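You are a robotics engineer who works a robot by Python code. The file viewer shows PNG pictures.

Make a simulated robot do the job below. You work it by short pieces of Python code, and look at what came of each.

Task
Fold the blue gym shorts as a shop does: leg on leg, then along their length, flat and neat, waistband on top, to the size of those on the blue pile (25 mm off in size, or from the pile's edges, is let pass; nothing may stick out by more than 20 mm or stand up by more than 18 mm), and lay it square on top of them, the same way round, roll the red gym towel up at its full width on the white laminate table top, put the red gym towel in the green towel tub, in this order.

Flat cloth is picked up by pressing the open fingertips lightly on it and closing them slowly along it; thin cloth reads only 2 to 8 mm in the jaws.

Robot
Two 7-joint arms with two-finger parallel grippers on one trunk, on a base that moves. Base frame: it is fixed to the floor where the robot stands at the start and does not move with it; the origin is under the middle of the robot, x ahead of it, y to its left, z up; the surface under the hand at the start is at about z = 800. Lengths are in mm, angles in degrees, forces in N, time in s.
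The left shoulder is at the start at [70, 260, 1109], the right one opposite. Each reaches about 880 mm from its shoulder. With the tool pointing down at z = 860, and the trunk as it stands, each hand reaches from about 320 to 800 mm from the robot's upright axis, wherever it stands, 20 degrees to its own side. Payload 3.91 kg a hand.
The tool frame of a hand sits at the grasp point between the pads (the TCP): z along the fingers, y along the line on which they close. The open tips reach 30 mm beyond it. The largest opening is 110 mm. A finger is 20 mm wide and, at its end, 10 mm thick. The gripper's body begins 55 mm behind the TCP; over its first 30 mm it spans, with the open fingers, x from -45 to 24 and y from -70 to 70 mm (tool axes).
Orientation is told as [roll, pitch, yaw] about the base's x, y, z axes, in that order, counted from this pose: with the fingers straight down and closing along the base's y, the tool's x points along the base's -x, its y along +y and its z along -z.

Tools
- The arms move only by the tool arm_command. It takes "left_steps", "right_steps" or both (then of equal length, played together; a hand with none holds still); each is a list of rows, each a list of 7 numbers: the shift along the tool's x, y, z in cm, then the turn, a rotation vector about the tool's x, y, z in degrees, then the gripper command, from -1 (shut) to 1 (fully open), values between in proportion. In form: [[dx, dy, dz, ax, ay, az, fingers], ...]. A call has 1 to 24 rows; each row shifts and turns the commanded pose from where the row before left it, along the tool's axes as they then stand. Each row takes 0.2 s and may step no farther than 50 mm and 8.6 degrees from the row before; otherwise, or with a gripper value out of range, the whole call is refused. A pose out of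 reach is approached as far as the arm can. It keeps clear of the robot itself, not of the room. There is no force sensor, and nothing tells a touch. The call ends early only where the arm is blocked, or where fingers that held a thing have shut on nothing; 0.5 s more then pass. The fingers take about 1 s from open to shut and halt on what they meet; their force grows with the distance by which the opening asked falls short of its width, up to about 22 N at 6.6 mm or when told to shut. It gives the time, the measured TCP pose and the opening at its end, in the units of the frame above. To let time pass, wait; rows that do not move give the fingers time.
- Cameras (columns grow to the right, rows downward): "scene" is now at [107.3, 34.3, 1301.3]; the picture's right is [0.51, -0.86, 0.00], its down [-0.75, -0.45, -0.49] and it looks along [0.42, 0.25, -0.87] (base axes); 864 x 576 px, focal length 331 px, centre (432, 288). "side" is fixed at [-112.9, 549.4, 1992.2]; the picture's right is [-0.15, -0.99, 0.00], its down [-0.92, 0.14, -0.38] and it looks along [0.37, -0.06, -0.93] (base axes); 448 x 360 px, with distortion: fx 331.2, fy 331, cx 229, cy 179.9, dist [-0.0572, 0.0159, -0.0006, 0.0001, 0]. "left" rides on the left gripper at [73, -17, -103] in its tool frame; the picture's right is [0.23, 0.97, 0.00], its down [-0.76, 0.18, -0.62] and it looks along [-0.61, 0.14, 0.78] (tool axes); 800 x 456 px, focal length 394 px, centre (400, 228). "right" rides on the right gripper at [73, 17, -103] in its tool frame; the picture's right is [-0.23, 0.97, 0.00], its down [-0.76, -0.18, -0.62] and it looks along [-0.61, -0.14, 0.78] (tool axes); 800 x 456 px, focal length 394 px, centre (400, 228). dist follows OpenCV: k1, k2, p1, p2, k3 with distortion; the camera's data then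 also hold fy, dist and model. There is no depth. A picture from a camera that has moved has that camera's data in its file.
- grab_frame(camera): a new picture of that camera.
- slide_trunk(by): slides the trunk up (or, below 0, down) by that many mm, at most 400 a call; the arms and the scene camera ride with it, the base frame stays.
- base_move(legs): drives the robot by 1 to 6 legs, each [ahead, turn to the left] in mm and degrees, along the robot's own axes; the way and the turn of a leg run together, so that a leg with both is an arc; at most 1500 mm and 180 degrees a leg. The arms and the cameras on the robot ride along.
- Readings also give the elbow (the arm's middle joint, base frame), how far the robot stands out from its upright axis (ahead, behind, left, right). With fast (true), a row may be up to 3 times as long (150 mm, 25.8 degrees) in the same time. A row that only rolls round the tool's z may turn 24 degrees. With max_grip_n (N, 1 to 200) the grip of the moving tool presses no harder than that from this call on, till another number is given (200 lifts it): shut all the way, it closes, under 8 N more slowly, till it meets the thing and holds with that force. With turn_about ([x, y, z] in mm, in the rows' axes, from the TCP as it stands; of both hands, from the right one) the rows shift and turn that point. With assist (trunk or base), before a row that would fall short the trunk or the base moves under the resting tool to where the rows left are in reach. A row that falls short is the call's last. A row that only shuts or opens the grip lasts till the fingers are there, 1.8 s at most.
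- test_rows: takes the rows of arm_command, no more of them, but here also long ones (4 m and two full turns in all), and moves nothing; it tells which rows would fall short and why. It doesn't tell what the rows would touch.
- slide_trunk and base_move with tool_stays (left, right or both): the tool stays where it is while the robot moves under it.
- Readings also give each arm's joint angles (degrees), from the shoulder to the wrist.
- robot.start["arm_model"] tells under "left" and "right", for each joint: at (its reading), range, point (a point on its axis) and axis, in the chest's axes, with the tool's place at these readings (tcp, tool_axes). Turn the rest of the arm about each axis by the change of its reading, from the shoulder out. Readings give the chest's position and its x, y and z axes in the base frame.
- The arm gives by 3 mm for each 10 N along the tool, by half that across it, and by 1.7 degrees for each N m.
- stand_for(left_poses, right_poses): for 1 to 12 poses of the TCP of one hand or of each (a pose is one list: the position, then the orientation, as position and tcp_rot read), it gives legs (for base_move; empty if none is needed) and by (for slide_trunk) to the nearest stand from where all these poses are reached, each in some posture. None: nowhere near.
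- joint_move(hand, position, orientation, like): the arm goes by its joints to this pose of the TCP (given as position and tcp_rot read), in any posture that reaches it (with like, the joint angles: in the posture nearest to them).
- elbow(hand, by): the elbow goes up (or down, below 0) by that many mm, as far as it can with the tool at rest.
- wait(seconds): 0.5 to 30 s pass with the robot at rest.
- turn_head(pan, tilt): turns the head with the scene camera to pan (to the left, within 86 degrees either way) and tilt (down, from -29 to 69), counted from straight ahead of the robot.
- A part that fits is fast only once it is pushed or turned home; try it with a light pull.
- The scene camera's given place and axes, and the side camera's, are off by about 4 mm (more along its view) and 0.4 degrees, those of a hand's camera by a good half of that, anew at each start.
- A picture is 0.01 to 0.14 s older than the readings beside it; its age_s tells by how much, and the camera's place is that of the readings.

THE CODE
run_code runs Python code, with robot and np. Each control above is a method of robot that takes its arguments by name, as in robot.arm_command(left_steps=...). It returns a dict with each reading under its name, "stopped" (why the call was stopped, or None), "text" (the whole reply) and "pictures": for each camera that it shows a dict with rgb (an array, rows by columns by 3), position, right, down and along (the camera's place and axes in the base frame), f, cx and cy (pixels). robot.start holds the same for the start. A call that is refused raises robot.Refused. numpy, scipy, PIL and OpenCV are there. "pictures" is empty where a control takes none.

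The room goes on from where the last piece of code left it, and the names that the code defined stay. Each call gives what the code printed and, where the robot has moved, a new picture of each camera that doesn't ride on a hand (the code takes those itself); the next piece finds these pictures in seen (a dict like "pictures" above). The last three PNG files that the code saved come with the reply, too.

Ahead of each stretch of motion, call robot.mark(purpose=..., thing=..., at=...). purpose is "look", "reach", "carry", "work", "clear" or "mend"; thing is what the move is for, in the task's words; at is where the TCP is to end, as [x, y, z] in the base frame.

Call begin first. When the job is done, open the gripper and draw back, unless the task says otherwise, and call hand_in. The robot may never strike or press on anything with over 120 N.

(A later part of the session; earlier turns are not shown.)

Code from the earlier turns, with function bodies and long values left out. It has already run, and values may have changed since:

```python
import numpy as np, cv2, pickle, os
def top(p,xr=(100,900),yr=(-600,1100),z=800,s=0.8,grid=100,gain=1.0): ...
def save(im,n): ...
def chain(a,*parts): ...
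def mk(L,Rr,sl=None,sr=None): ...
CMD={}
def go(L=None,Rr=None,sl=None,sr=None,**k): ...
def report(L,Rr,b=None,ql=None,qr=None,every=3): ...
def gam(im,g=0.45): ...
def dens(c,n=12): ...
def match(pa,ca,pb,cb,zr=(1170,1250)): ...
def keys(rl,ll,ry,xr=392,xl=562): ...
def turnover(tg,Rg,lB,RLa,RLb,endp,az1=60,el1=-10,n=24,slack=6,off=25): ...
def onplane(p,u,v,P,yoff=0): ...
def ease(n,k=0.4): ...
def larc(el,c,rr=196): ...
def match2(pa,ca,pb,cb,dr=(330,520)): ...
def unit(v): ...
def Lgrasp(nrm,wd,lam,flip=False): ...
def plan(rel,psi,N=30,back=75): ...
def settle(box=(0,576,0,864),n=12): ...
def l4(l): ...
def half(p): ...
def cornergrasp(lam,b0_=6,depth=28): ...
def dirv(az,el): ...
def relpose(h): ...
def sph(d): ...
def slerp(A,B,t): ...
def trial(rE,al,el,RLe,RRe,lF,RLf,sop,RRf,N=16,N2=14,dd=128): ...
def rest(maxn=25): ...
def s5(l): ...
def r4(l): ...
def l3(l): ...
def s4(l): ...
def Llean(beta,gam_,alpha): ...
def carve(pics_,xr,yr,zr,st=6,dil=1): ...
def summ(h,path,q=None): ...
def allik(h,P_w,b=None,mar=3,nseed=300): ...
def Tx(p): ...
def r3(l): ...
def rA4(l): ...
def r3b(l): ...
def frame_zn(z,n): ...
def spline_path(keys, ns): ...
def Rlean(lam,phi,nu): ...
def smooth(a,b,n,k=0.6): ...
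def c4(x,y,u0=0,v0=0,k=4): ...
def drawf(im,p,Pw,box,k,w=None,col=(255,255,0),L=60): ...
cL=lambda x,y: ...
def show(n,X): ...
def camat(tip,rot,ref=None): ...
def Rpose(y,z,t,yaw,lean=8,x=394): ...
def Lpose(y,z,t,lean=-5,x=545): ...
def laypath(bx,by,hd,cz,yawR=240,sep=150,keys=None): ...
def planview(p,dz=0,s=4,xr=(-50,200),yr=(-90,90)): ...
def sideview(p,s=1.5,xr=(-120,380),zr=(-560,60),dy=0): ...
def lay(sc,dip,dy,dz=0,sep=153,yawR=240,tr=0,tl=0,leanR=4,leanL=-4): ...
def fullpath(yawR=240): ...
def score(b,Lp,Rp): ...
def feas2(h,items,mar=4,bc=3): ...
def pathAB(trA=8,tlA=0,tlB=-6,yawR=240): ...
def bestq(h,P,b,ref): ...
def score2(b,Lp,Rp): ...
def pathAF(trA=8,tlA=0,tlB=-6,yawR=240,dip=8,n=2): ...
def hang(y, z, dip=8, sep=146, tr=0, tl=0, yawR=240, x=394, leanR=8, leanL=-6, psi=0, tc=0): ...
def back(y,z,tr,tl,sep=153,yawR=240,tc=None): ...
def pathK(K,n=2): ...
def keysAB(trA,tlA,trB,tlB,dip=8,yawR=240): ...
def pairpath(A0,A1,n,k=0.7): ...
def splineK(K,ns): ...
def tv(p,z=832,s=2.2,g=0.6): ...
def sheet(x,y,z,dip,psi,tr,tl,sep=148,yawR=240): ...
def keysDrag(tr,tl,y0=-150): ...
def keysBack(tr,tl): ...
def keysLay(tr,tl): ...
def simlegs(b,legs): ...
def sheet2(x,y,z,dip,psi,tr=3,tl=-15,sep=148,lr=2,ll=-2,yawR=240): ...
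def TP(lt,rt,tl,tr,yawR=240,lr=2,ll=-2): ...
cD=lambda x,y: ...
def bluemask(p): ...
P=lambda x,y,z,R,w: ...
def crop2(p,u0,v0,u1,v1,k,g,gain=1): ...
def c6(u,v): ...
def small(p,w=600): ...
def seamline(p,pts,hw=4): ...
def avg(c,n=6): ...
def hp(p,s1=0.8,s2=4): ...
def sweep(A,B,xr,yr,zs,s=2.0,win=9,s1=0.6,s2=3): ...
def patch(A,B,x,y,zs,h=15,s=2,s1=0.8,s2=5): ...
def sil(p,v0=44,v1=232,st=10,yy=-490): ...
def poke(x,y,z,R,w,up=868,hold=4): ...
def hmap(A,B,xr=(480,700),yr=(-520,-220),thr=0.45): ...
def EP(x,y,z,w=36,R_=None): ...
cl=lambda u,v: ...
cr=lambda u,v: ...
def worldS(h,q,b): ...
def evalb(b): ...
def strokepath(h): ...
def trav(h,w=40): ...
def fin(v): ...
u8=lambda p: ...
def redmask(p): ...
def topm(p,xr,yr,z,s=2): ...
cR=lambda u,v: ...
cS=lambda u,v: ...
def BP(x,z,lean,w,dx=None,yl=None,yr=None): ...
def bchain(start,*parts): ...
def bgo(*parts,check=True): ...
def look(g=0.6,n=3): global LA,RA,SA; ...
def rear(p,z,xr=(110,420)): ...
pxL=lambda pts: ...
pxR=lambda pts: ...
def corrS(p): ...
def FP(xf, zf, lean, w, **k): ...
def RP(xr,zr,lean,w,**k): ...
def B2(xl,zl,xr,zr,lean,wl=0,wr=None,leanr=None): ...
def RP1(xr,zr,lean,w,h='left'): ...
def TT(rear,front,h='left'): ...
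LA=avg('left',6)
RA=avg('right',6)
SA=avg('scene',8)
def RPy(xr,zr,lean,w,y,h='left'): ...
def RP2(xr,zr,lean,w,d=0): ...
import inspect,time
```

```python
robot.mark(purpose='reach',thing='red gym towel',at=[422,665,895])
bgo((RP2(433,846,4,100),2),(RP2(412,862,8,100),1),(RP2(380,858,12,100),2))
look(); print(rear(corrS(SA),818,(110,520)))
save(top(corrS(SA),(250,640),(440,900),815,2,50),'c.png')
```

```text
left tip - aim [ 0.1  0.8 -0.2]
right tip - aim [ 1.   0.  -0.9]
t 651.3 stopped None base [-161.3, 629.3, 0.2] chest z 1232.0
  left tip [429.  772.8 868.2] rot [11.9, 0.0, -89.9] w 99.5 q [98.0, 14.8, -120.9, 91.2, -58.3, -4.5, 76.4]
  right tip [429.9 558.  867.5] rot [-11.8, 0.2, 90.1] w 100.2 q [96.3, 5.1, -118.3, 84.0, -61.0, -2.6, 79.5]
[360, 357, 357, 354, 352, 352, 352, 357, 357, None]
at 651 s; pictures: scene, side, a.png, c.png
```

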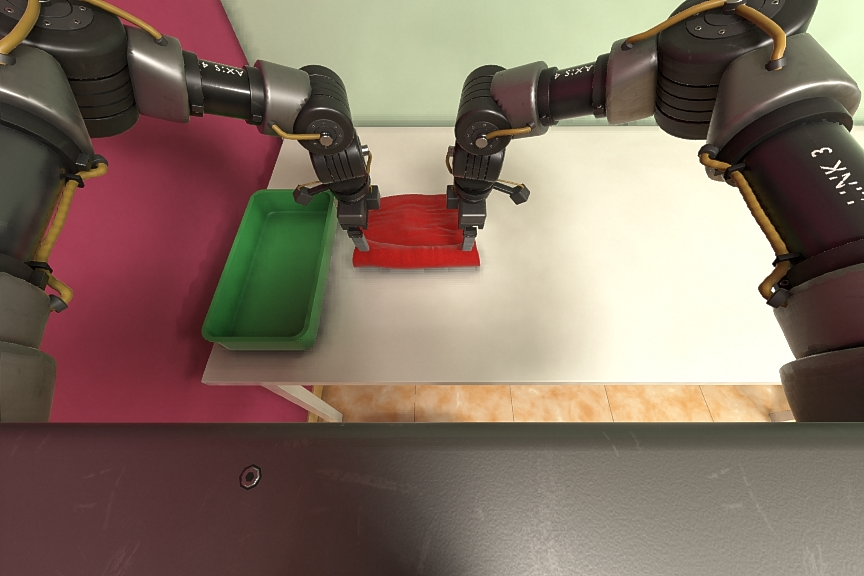

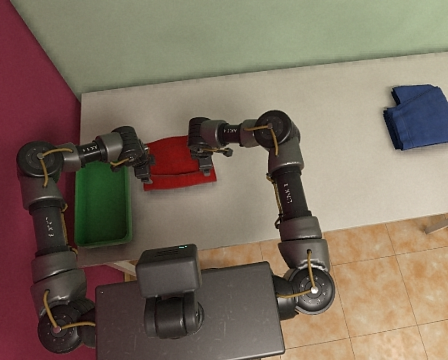

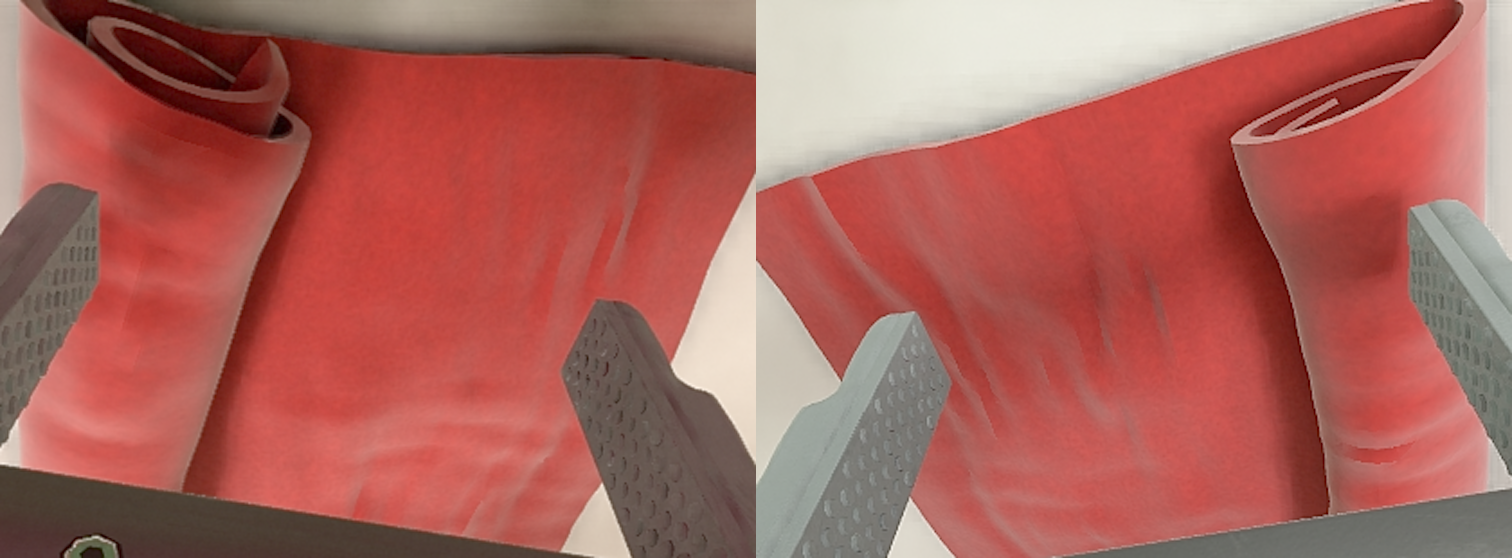

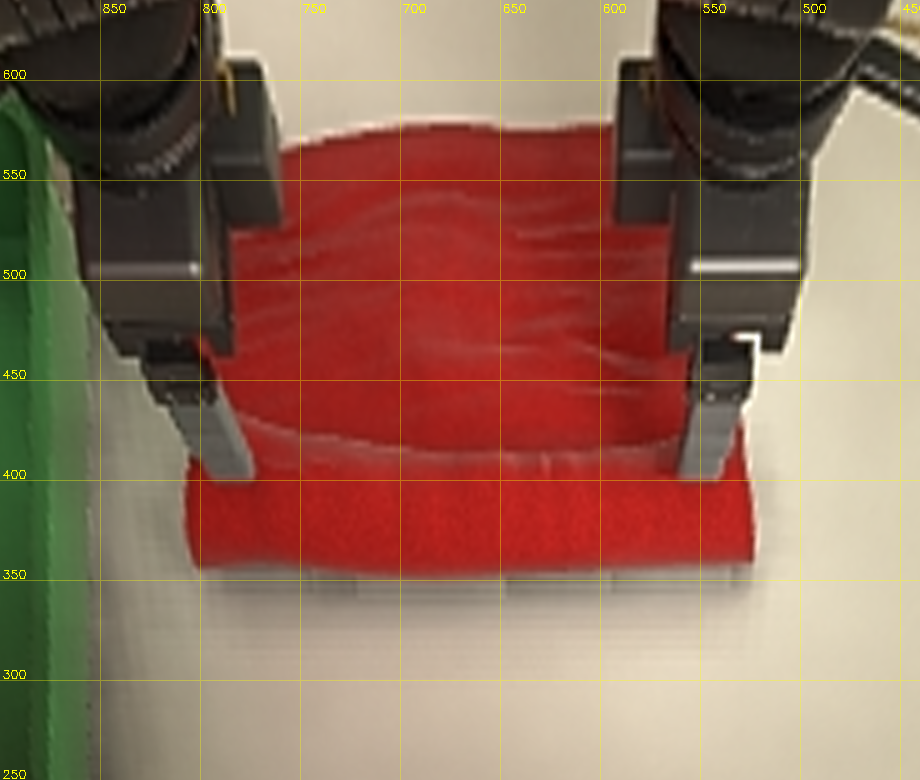

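```python
LA0,RA0,SA0=LA,RA,SA
YL,YR=762,568
robot.mark(purpose='work',thing='red gym towel',at=[432,665,870])
xr=356
bgo((RP2(xr-8,852,13,100),1),(RP2(xr-16,825,14,100),1),(RP2(xr-12,803,15,100),2),(RP2(xr+4,803,15,100),1),(RP2(xr+11,807,15,100),1),(RP2(xr+19,817,15,100),1),(RP2(xr+30,828,14,100),1))
look(); print(rear(corrS(SA),820,(110,520)))
save(top(corrS(SA),(250,640),(440,900),815,2,50),'c.png')
```

```text
left tip - aim [-0.1  1.   0.2]
right tip - aim [ 0.7 -0.7 -0.3]
t 653.5 stopped None base [-161.3, 629.3, 0.2] chest z 1229.2
  left tip [434.4 763.  840.3] rot [14.1, 0.1, -89.9] w 99.5 q [94.4, 13.3, -120.5, 88.9, -57.2, -9.0, 75.7]
  right tip [435.3 567.3 839.8] rot [-14.0, 0.2, 90.1] w 100.2 q [93.5, 3.2, -119.8, 81.6, -58.7, -6.1, 79.3]
[383, None, 380, 378, 375, 372, 372, 377, 374, None]
at 654 s; pictures: scene, side, a.png, c.png
```

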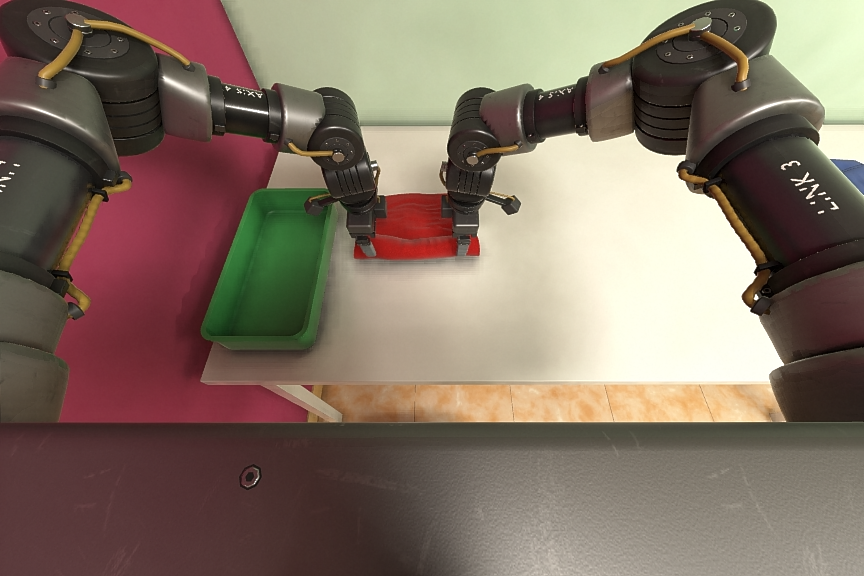

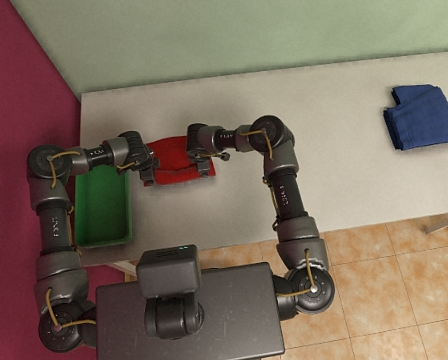

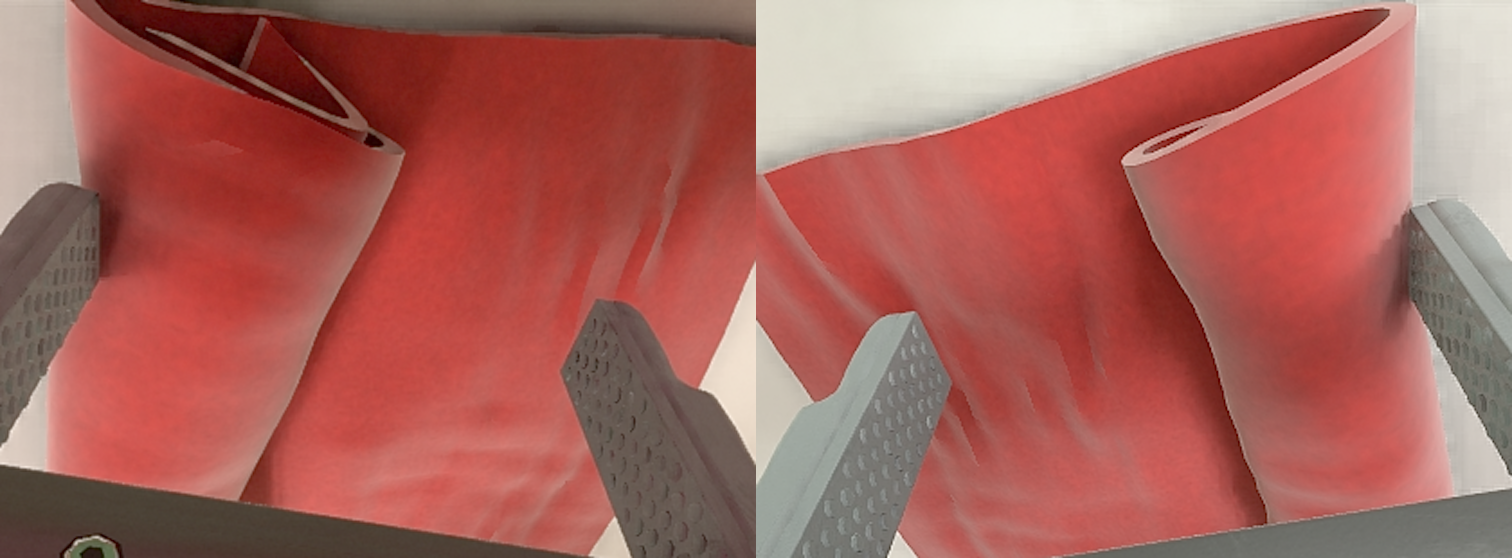

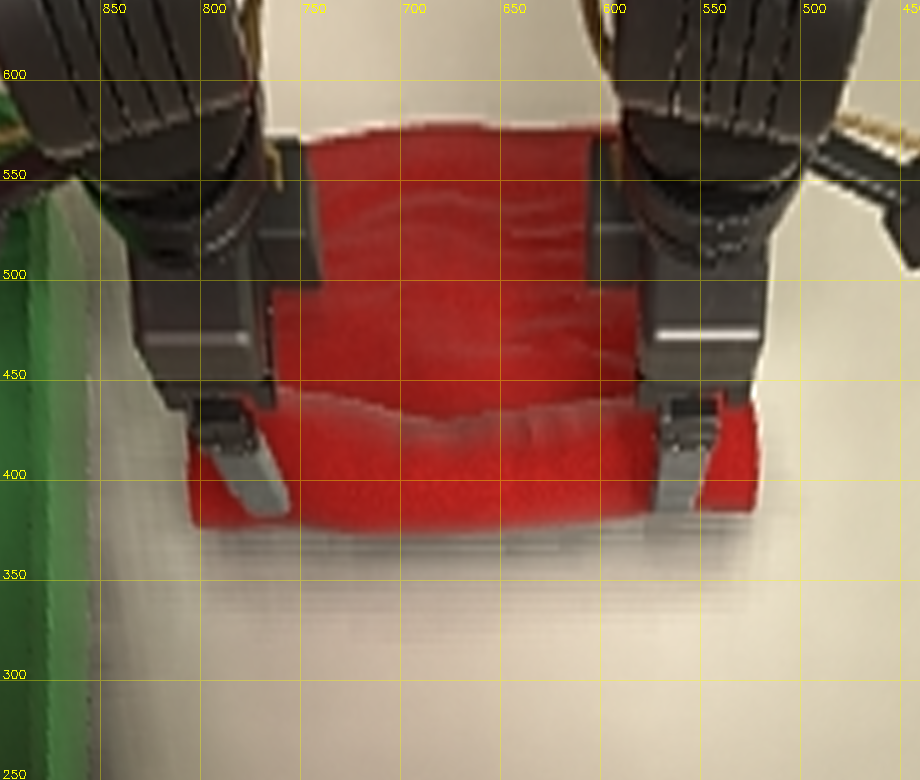

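```python
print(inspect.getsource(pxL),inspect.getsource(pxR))
print(SA['position'],LA['position'],RA['position'])
def tv(p,z=820,xr=(330,520),yr=(490,840),s=3):
    return gam(top(p,xr,yr,z,s,10 if False else 20),0.6)
a=tv(LA);b=tv(RA);c=tv(corrS(SA))
save(np.vstack([np.hstack([a[:,:525],b[:,525:]]),c]),'c.png')
```

```text
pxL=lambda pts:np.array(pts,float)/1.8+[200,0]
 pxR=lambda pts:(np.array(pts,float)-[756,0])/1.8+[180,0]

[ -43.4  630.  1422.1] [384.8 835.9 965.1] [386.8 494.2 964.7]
at 654 s; pictures: c.png
```

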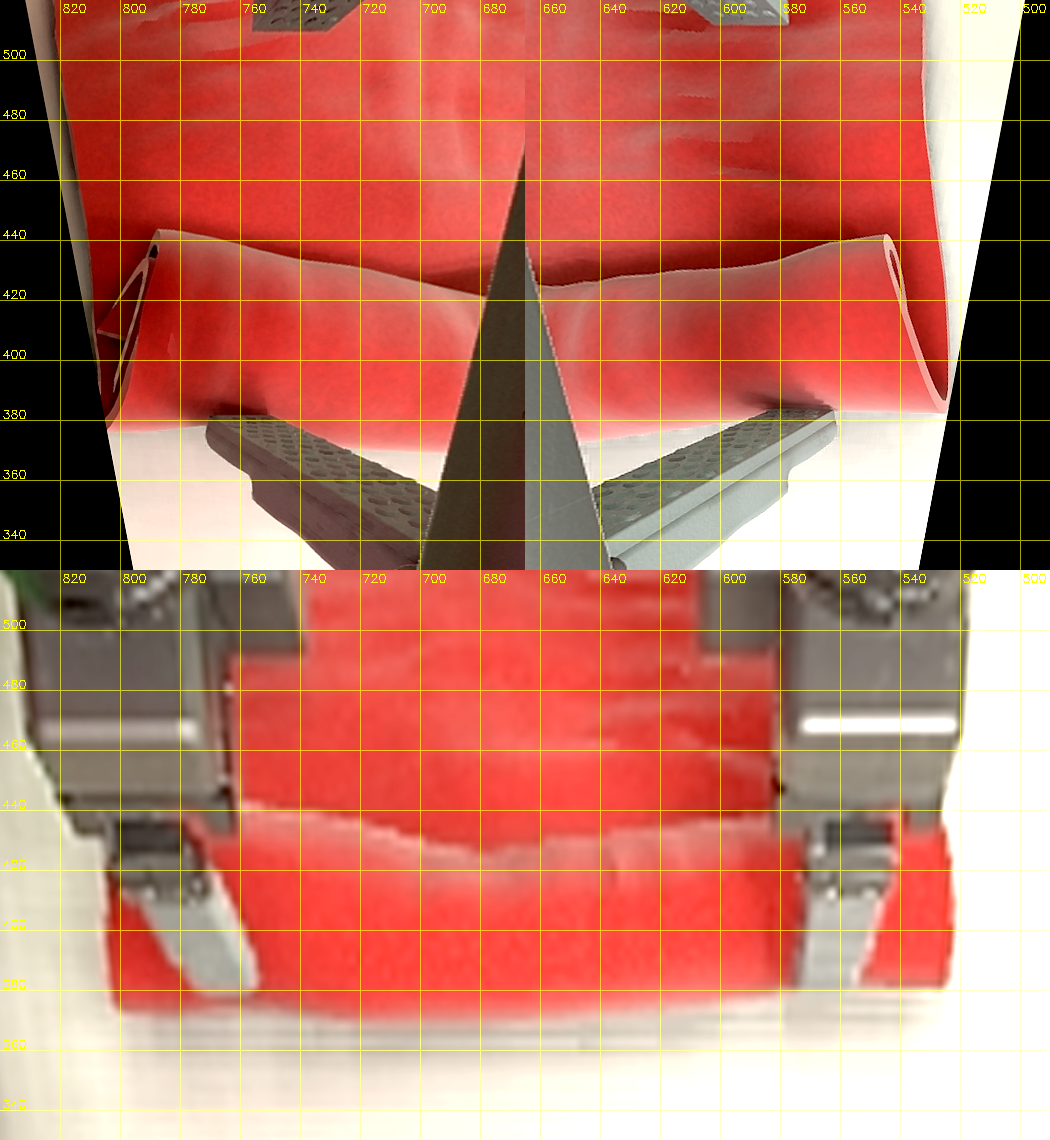

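```python
def status(z=820):
    look(); S=corrS(SA)
    print('rear',rear(S,z,(110,700)))
    m=topm(S,(300,800),(500,840),803); print('far ',[ (round(800-np.where(m[:,int((840-y)*2)])[0].min()/2) if m[:,int((840-y)*2)].any() else None) for y in (630,665,700)])
    x0=int((CMD['left'][0][0]-110)//20*20)
    a=tv(LA,z,(x0,x0+200));b=tv(RA,z,(x0,x0+200));c=tv(S,z,(x0,x0+200))
    save(np.vstack([np.hstack([a[:,:525],b[:,525:]]),c]),'c.png')
S=corrS(SA); m=topm(S,(300,800),(500,840),803); print('far before',[round(800-np.where(m[:,int((840-y)*2)])[0].min()/2) for y in (630,665,700)])
robot.mark(purpose='work',thing='red gym towel',at=[485,665,875])
bgo((RP2(398,834,12,100),1),(RP2(415,837.5,10,100),1),(RP2(442,837.5,8,100),2))
status()
```

```text
far before [584, 588, 584]
left tip - aim [-0.5  0.7  0. ]
right tip - aim [ 0.5 -0.1 -1.1]
t 654.9 stopped None base [-161.3, 629.3, 0.2] chest z 1229.2
  left tip [491.  762.7 844.5] rot [7.9, 0.0, -90.0] w 99.5 q [93.0, 6.8, -121.7, 64.7, -58.5, 8.6, 61.8]
  right tip [492.  567.9 843.4] rot [-7.7, 0.0, 90.2] w 100.2 q [91.6, -3.7, -122.6, 55.0, -59.5, 12.6, 63.7]
rear [410, 408, 402, 400, 400, 400, 397, 397, 400, 480]
far  [584, 588, 584]
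at 655 s; pictures: scene, side, a.png, c.png
```

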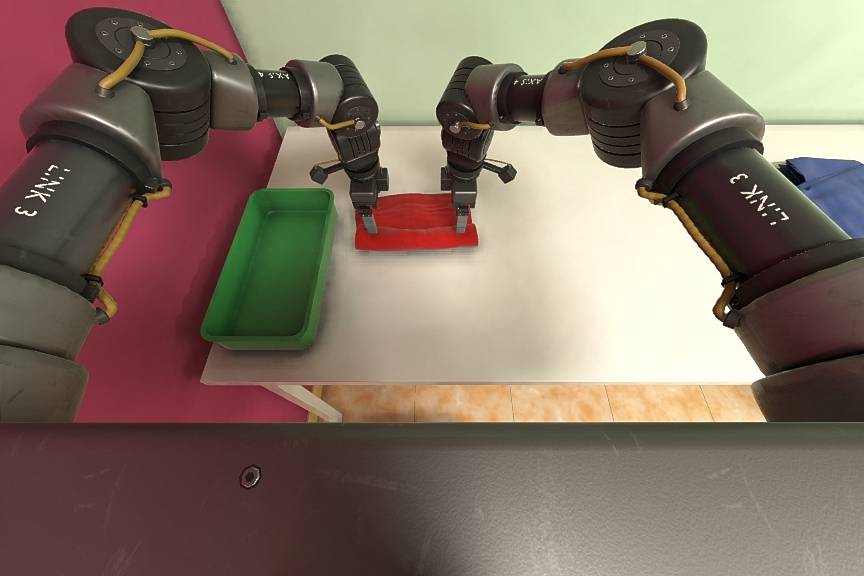

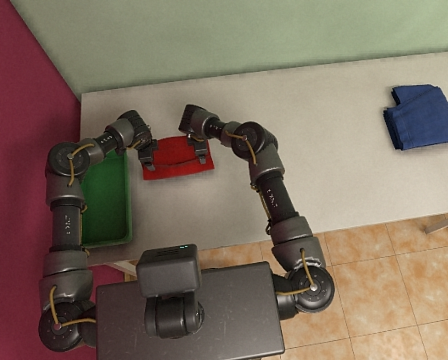

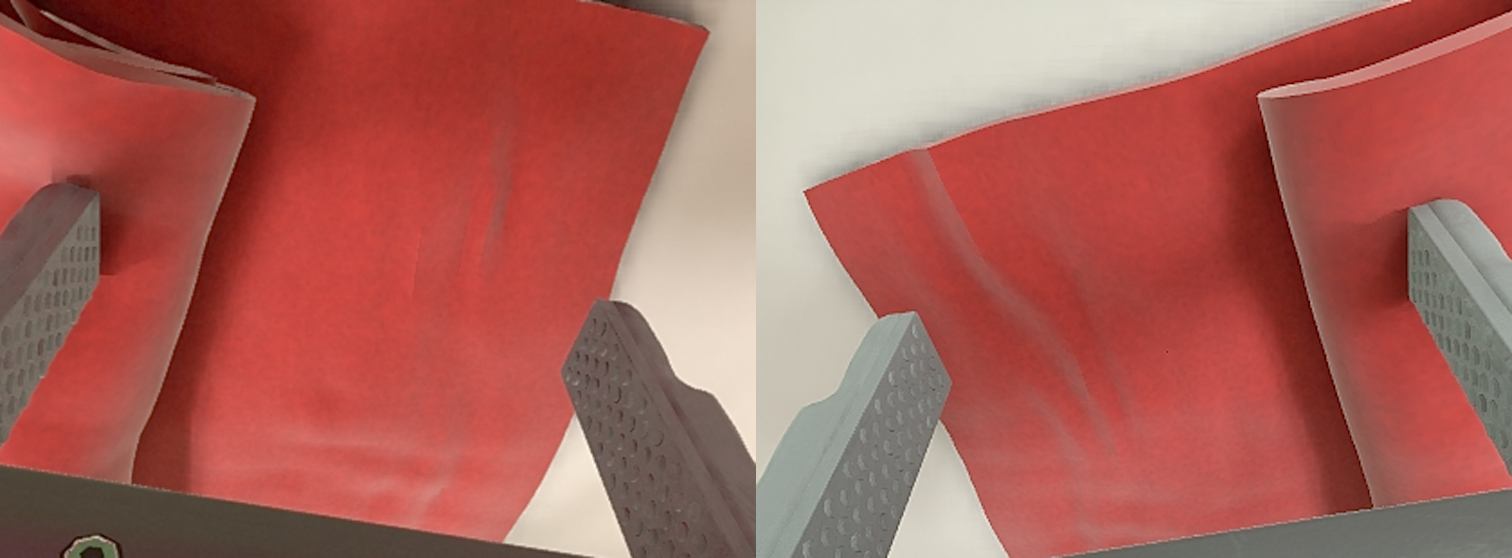

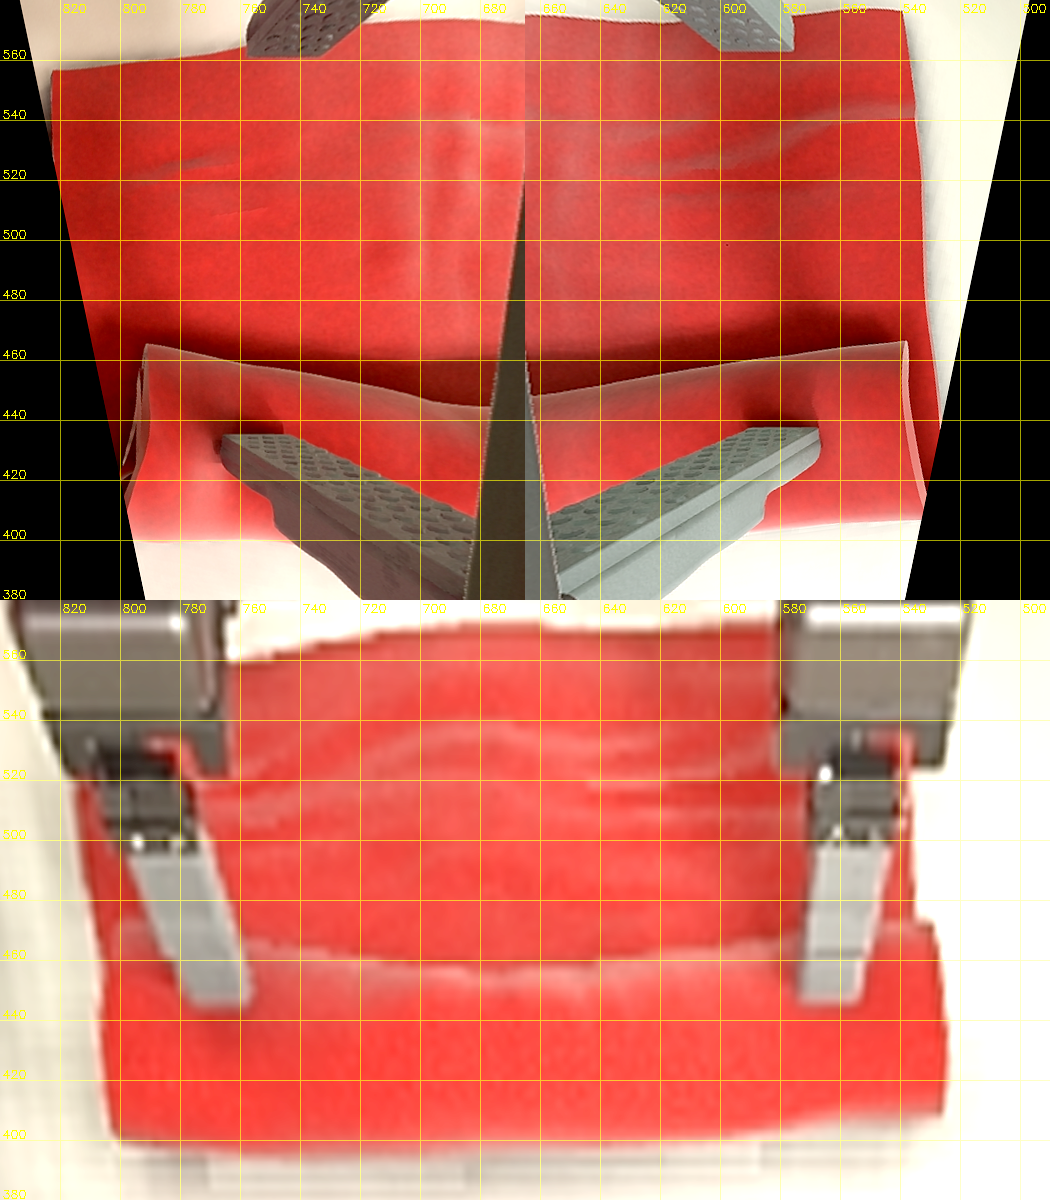

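```python
robot.mark(purpose='work',thing='red gym towel',at=[528,665,866])
bgo((RP2(461,836,8,100),1),(RP2(475,832.5,9,100),1),(RP2(484,828,10,100),1))
status()
```

```text
left tip - aim [-0.1  0.4 -0. ]
right tip - aim [-0.1 -0.4 -0.5]
t 655.9 stopped None base [-161.3, 629.3, 0.2] chest z 1229.3
  left tip [533.1 762.4 836.7] rot [10.0, -0.1, -90.0] w 99.5 q [90.2, 1.8, -124.6, 49.6, -56.2, 13.7, 55.1]
  right tip [533.1 567.6 836.2] rot [-9.6, -0.2, 90.1] w 100.3 q [88.0, -10.1, -128.7, 36.2, -57.1, 20.9, 56.4]
rear [448, 442, 430, 422, 416, 408, 400, 396, 391, 480]
far  [595, 595, 595]
at 656 s; pictures: scene, side, a.png, c.png
```

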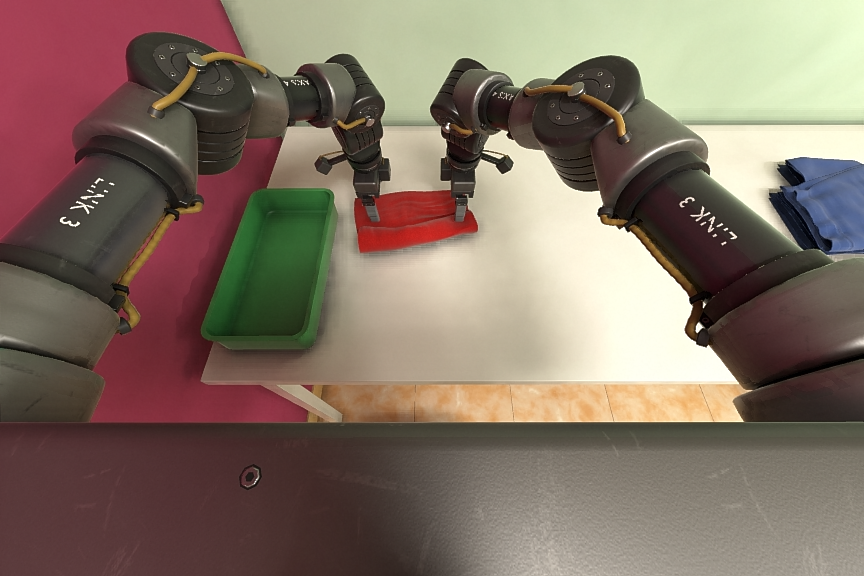

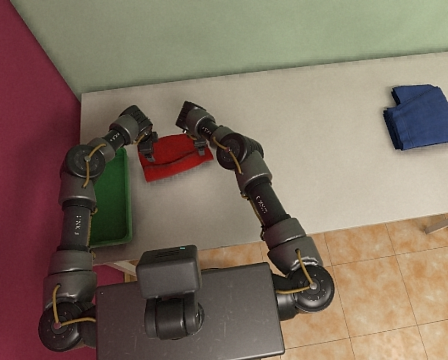

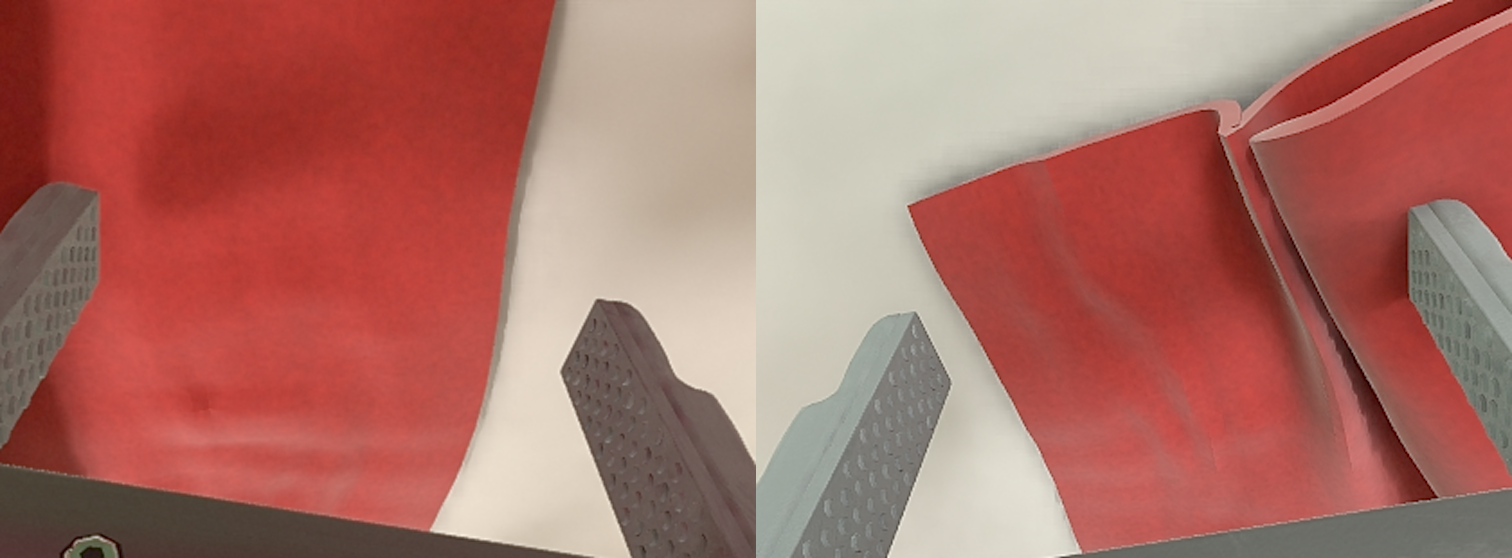

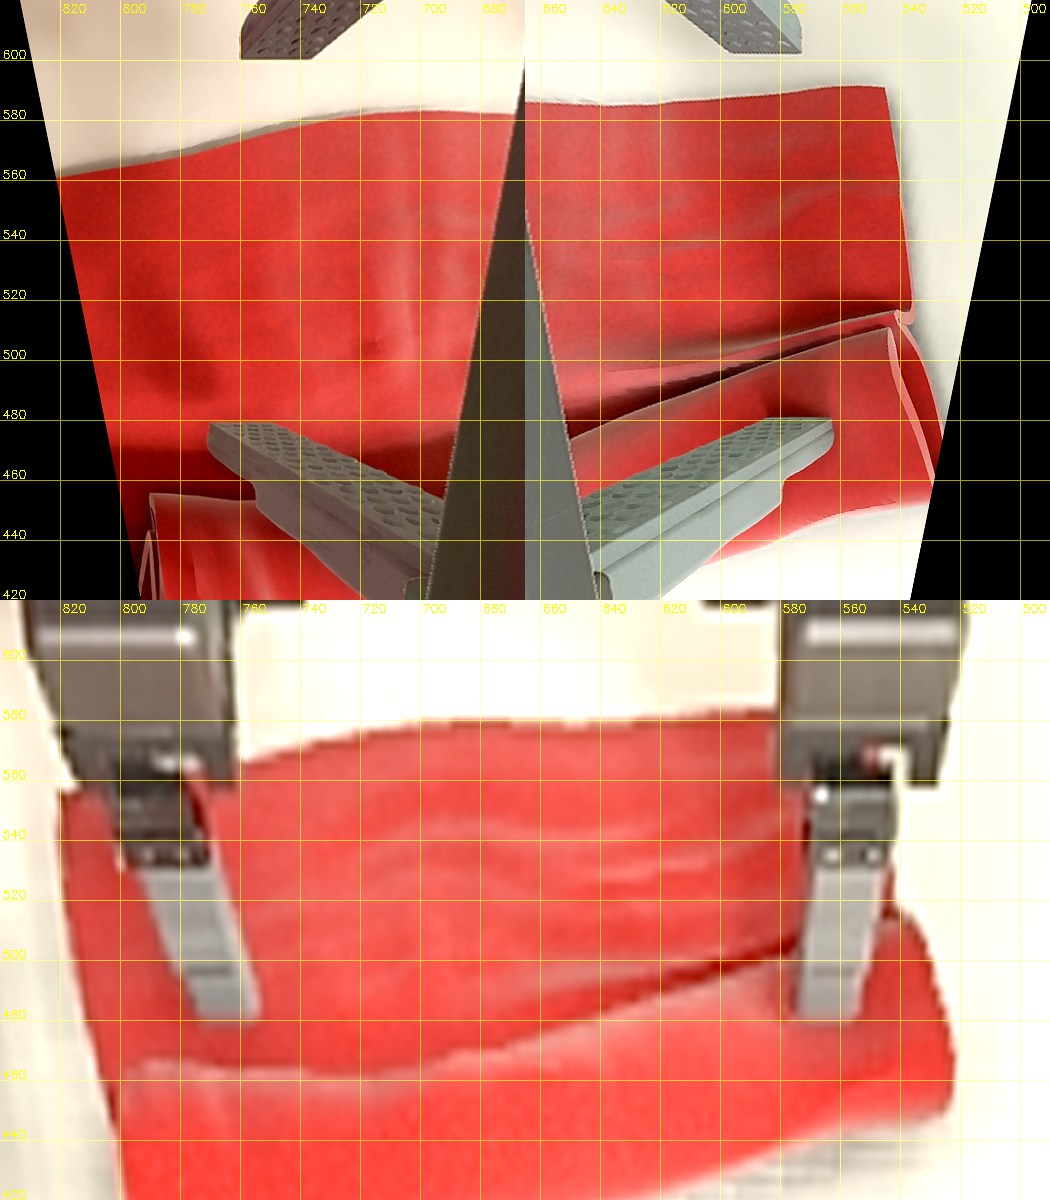

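```python
YL=757
robot.mark(purpose='mend',thing='red gym towel',at=[413,757,838])
s=CMD['left']
L=chain(s,(RP1(478,852,12,100,'left'),1),(RP1(440,860,16,100,'left'),1),(RP1(400,858,19,100,'left'),1),(RP1(380,842,20,96,'left'),1),(RP1(380,820,20,92,'left'),1),(RP1(384,805,20,88,'left'),1))
report(L,None,every=1)
t=robot.test_rows(**mk(L,None,s))['text'];print(t[:200])
assert 'every row is in reach' in t
go(L,None,sl=s)
status()
```

```text
0 [92, 4, -119, 56, -59, 8, 57] 0 [88, -10, -129, 36, -57, 21, 56]  pair 91 body 60 35
1 [94, 11, -115, 77, -61, -5, 67] 0 [88, -10, -129, 36, -57, 21, 56]  pair 96 body 72 35
2 [95, 14, -116, 91, -61, -14, 76] 0 [88, -10, -129, 36, -57, 21, 56]  pair 103 body 78 35
3 [94, 15, -117, 96, -61, -18, 80] 0 [88, -10, -129, 36, -57, 21, 56]  pair 106 body 79 35
4 [92, 15, -117, 95, -59, -20, 79] 0 [88, -10, -129, 36, -57, 21, 56]  pair 103 body 79 35
5 [89, 15, -117, 93, -58, -21, 77] 0 [88, -10, -129, 36, -57, 21, 56]  pair 102 body 78 35
every row is in reach
left tip - aim [-0.6  1.  -0.1]
t 658.1 stopped None base [-161.3, 629.3, 0.2] chest z 1229.2
  left tip [424.7 758.  819.9] rot [20.1, 0.0, -89.8] w 87.5 q [89.9, 14.6, -118.1, 93.5, -57.8, -21.4, 77.8]
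  right tip [533.5 567.9 836.6] rot [-9.6, -0.1, 90.1] w 100.2 q [88.0, -10.3, -128.9, 35.8, -57.1, 21.2, 56.3]
rear [448, 442, 431, 422, 416, 408, 400, 438, None, None]
far  [595, 595, 596]
at 658 s; pictures: scene, side, a.png, c.png
```

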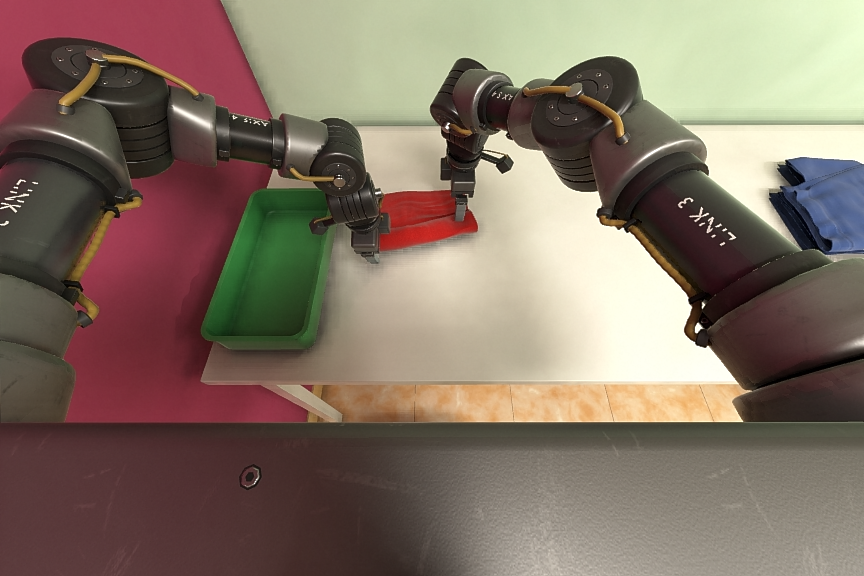

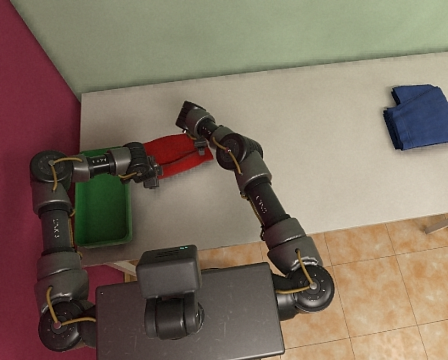

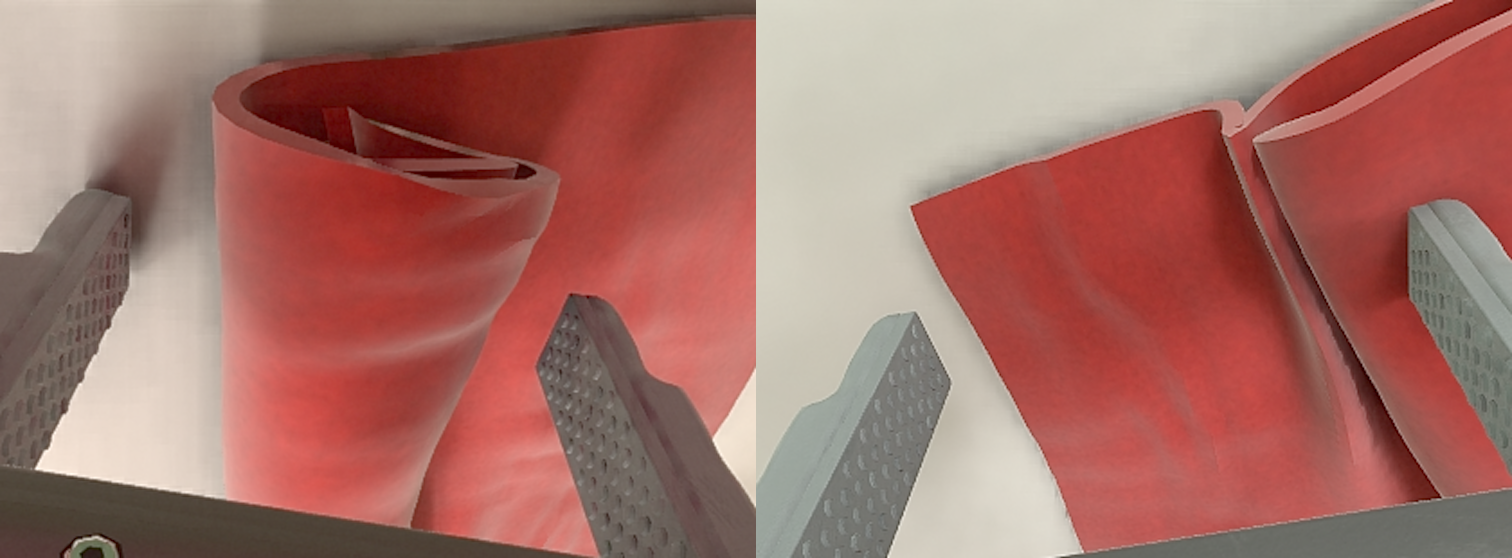

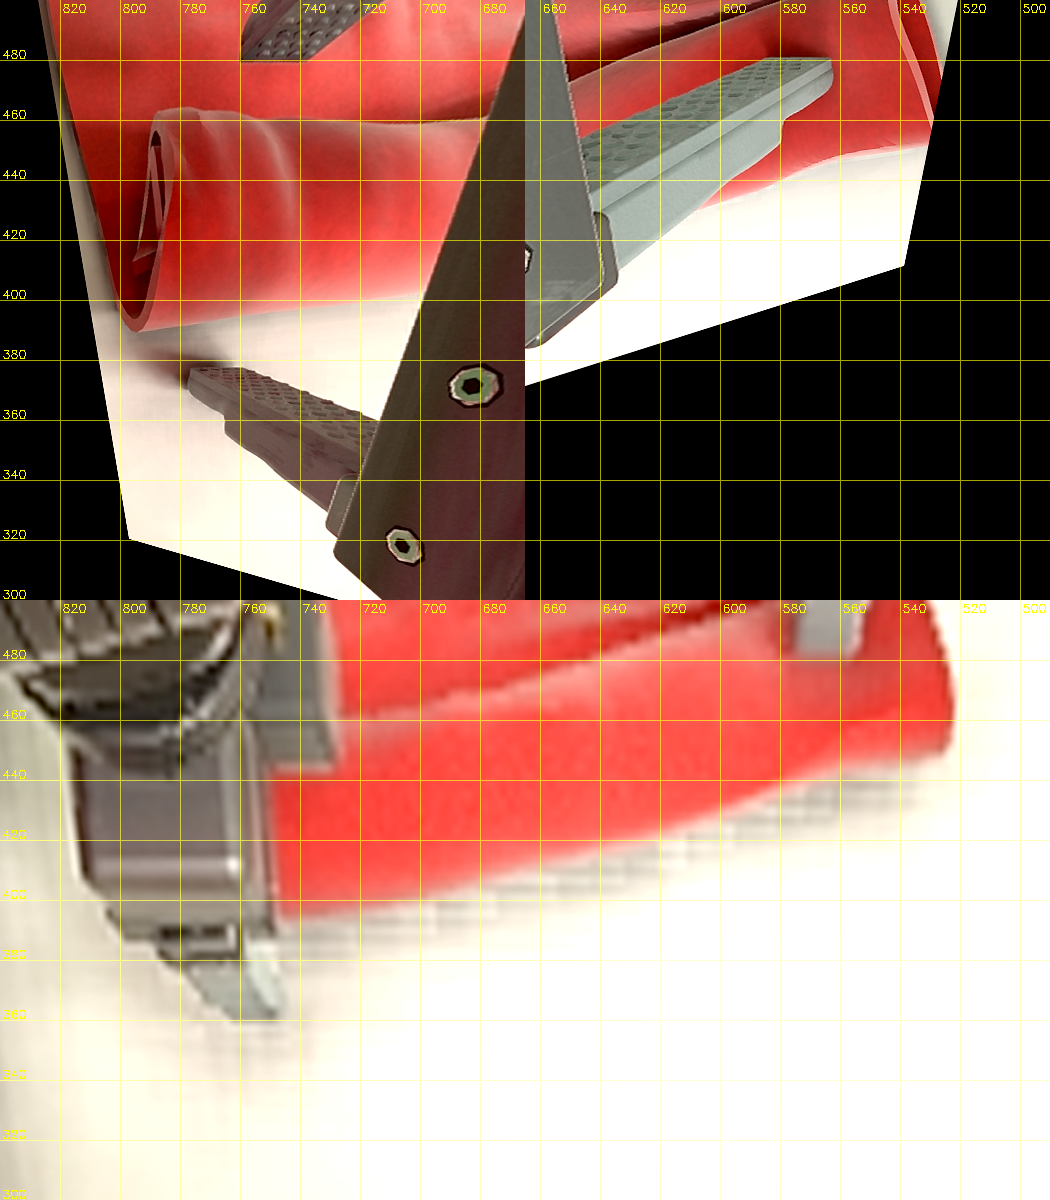

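```python
robot.mark(purpose='mend',thing='red gym towel',at=[427,757,840])
s=CMD['left']
L=[TT((398,804.5),(468,826)),TT((408,805),(462,822.5)),TT((416,805.5),(457,820.5)),TT((422,806),(452,817))]
L.append(L[-1])
go(L,None,sl=s)
status()
```

```text
left tip - aim [-0.4  0.7  0.6]
t 659.2 stopped None base [-161.3, 629.3, 0.2] chest z 1229.3
  left tip [436.6 757.7 812.1] rot [20.3, 0.0, -89.9] w 31.7 q [88.9, 14.0, -118.3, 90.1, -56.3, -20.9, 75.2]
  right tip [533.6 568.  836.5] rot [-9.7, -0.1, 90.1] w 100.2 q [88.0, -10.3, -128.9, 35.8, -57.1, 21.1, 56.3]
rear [448, 442, 431, 422, 420, 411, 411, 520, None, None]
far  [595, 595, 596]
at 659 s; pictures: scene, side, a.png, c.png
```

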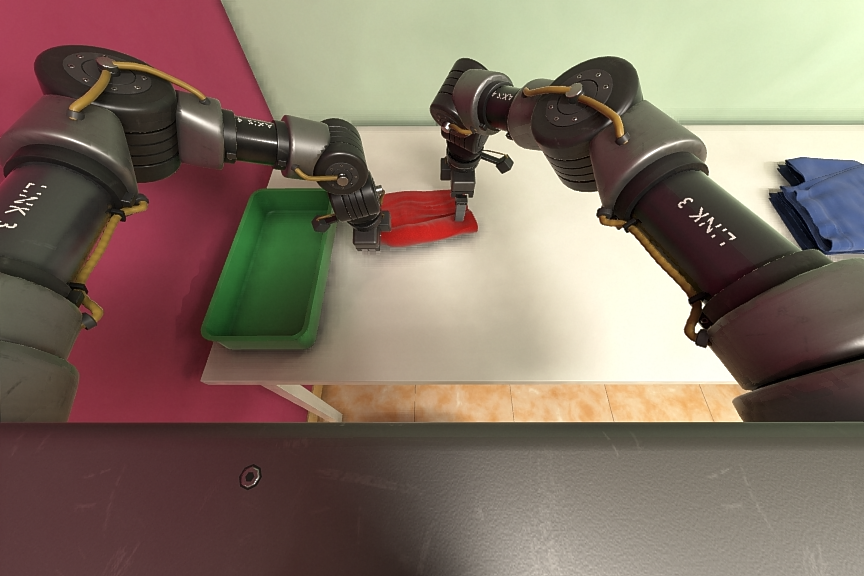

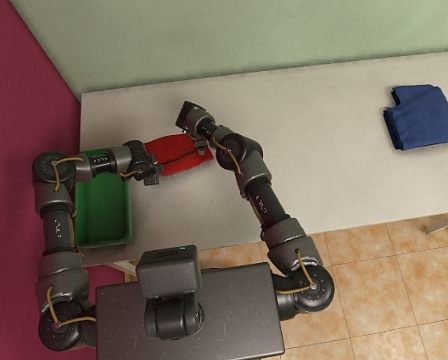

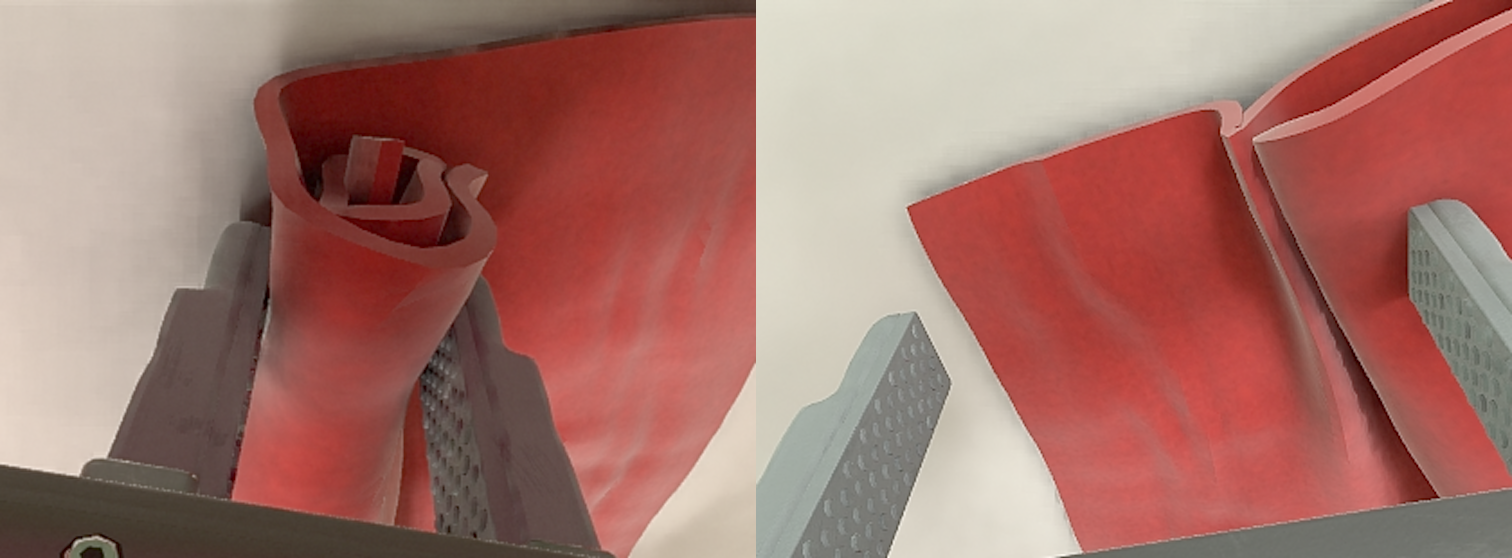

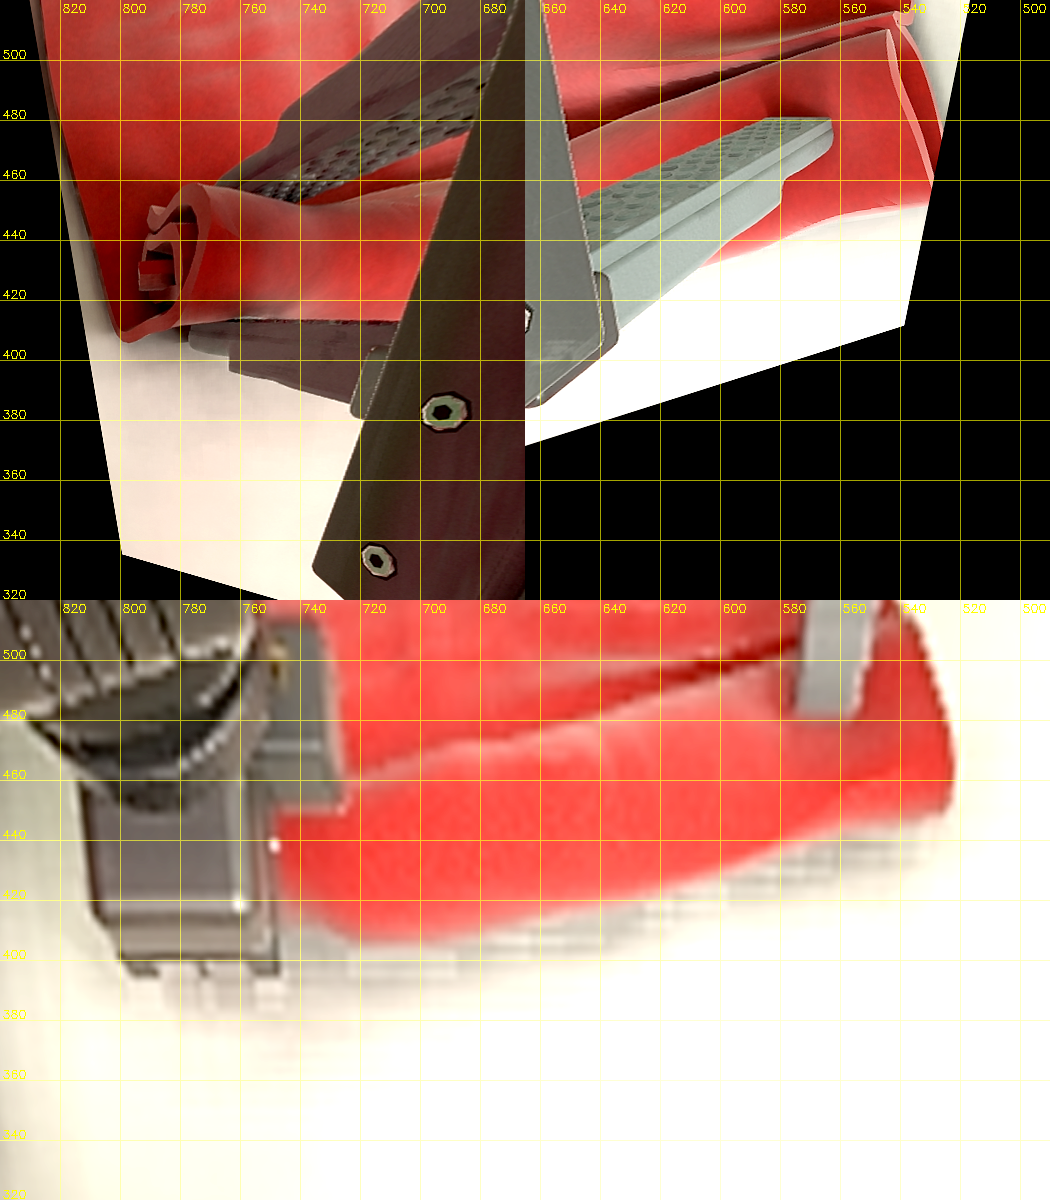

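```python
YR=573
robot.mark(purpose='mend',thing='red gym towel',at=[440,573,905])
s=CMD['right']
Rr=chain(s,(RP1(482,848,12,100,'right'),1),(RP1(452,864,16,100,'right'),1),(RP1(410,862,19,100,'right'),1))
report(None,Rr,every=1)
t=robot.test_rows(**mk(None,Rr,None,s))['text'];print(t[:200])
assert 'every row is in reach' in t
go(None,Rr,sr=s)
status()
```

```text
0 [89, 14, -118, 90, -56, -21, 75]  [90, -7, -121, 44, -61, 12, 57] 0 pair 98 body 77 41
1 [89, 14, -118, 90, -56, -21, 75]  [93, 1, -115, 65, -62, -1, 67] 0 pair 96 body 77 54
2 [89, 14, -118, 90, -56, -21, 75]  [95, 4, -114, 82, -63, -10, 78] 0 pair 93 body 77 60
every row is in reach
right tip - aim [ 1.3  0.3 -0.4]
t 660.5 stopped None base [-161.3, 629.3, 0.2] chest z 1230.1
  left tip [436.8 757.7 811.4] rot [20.3, 0.0, -89.9] w 31.4 q [88.7, 14.1, -118.2, 89.9, -56.3, -21.0, 75.0]
  right tip [458.6 573.3 877.8] rot [-19.0, 0.1, 90.0] w 100.2 q [93.3, 4.7, -111.6, 81.2, -65.1, -12.1, 76.8]
rear [449, None, 428, 420, 417, 408, 408, 518, None, None]
far  [596, 596, 596]
at 661 s; pictures: scene, side, a.png, c.png
```

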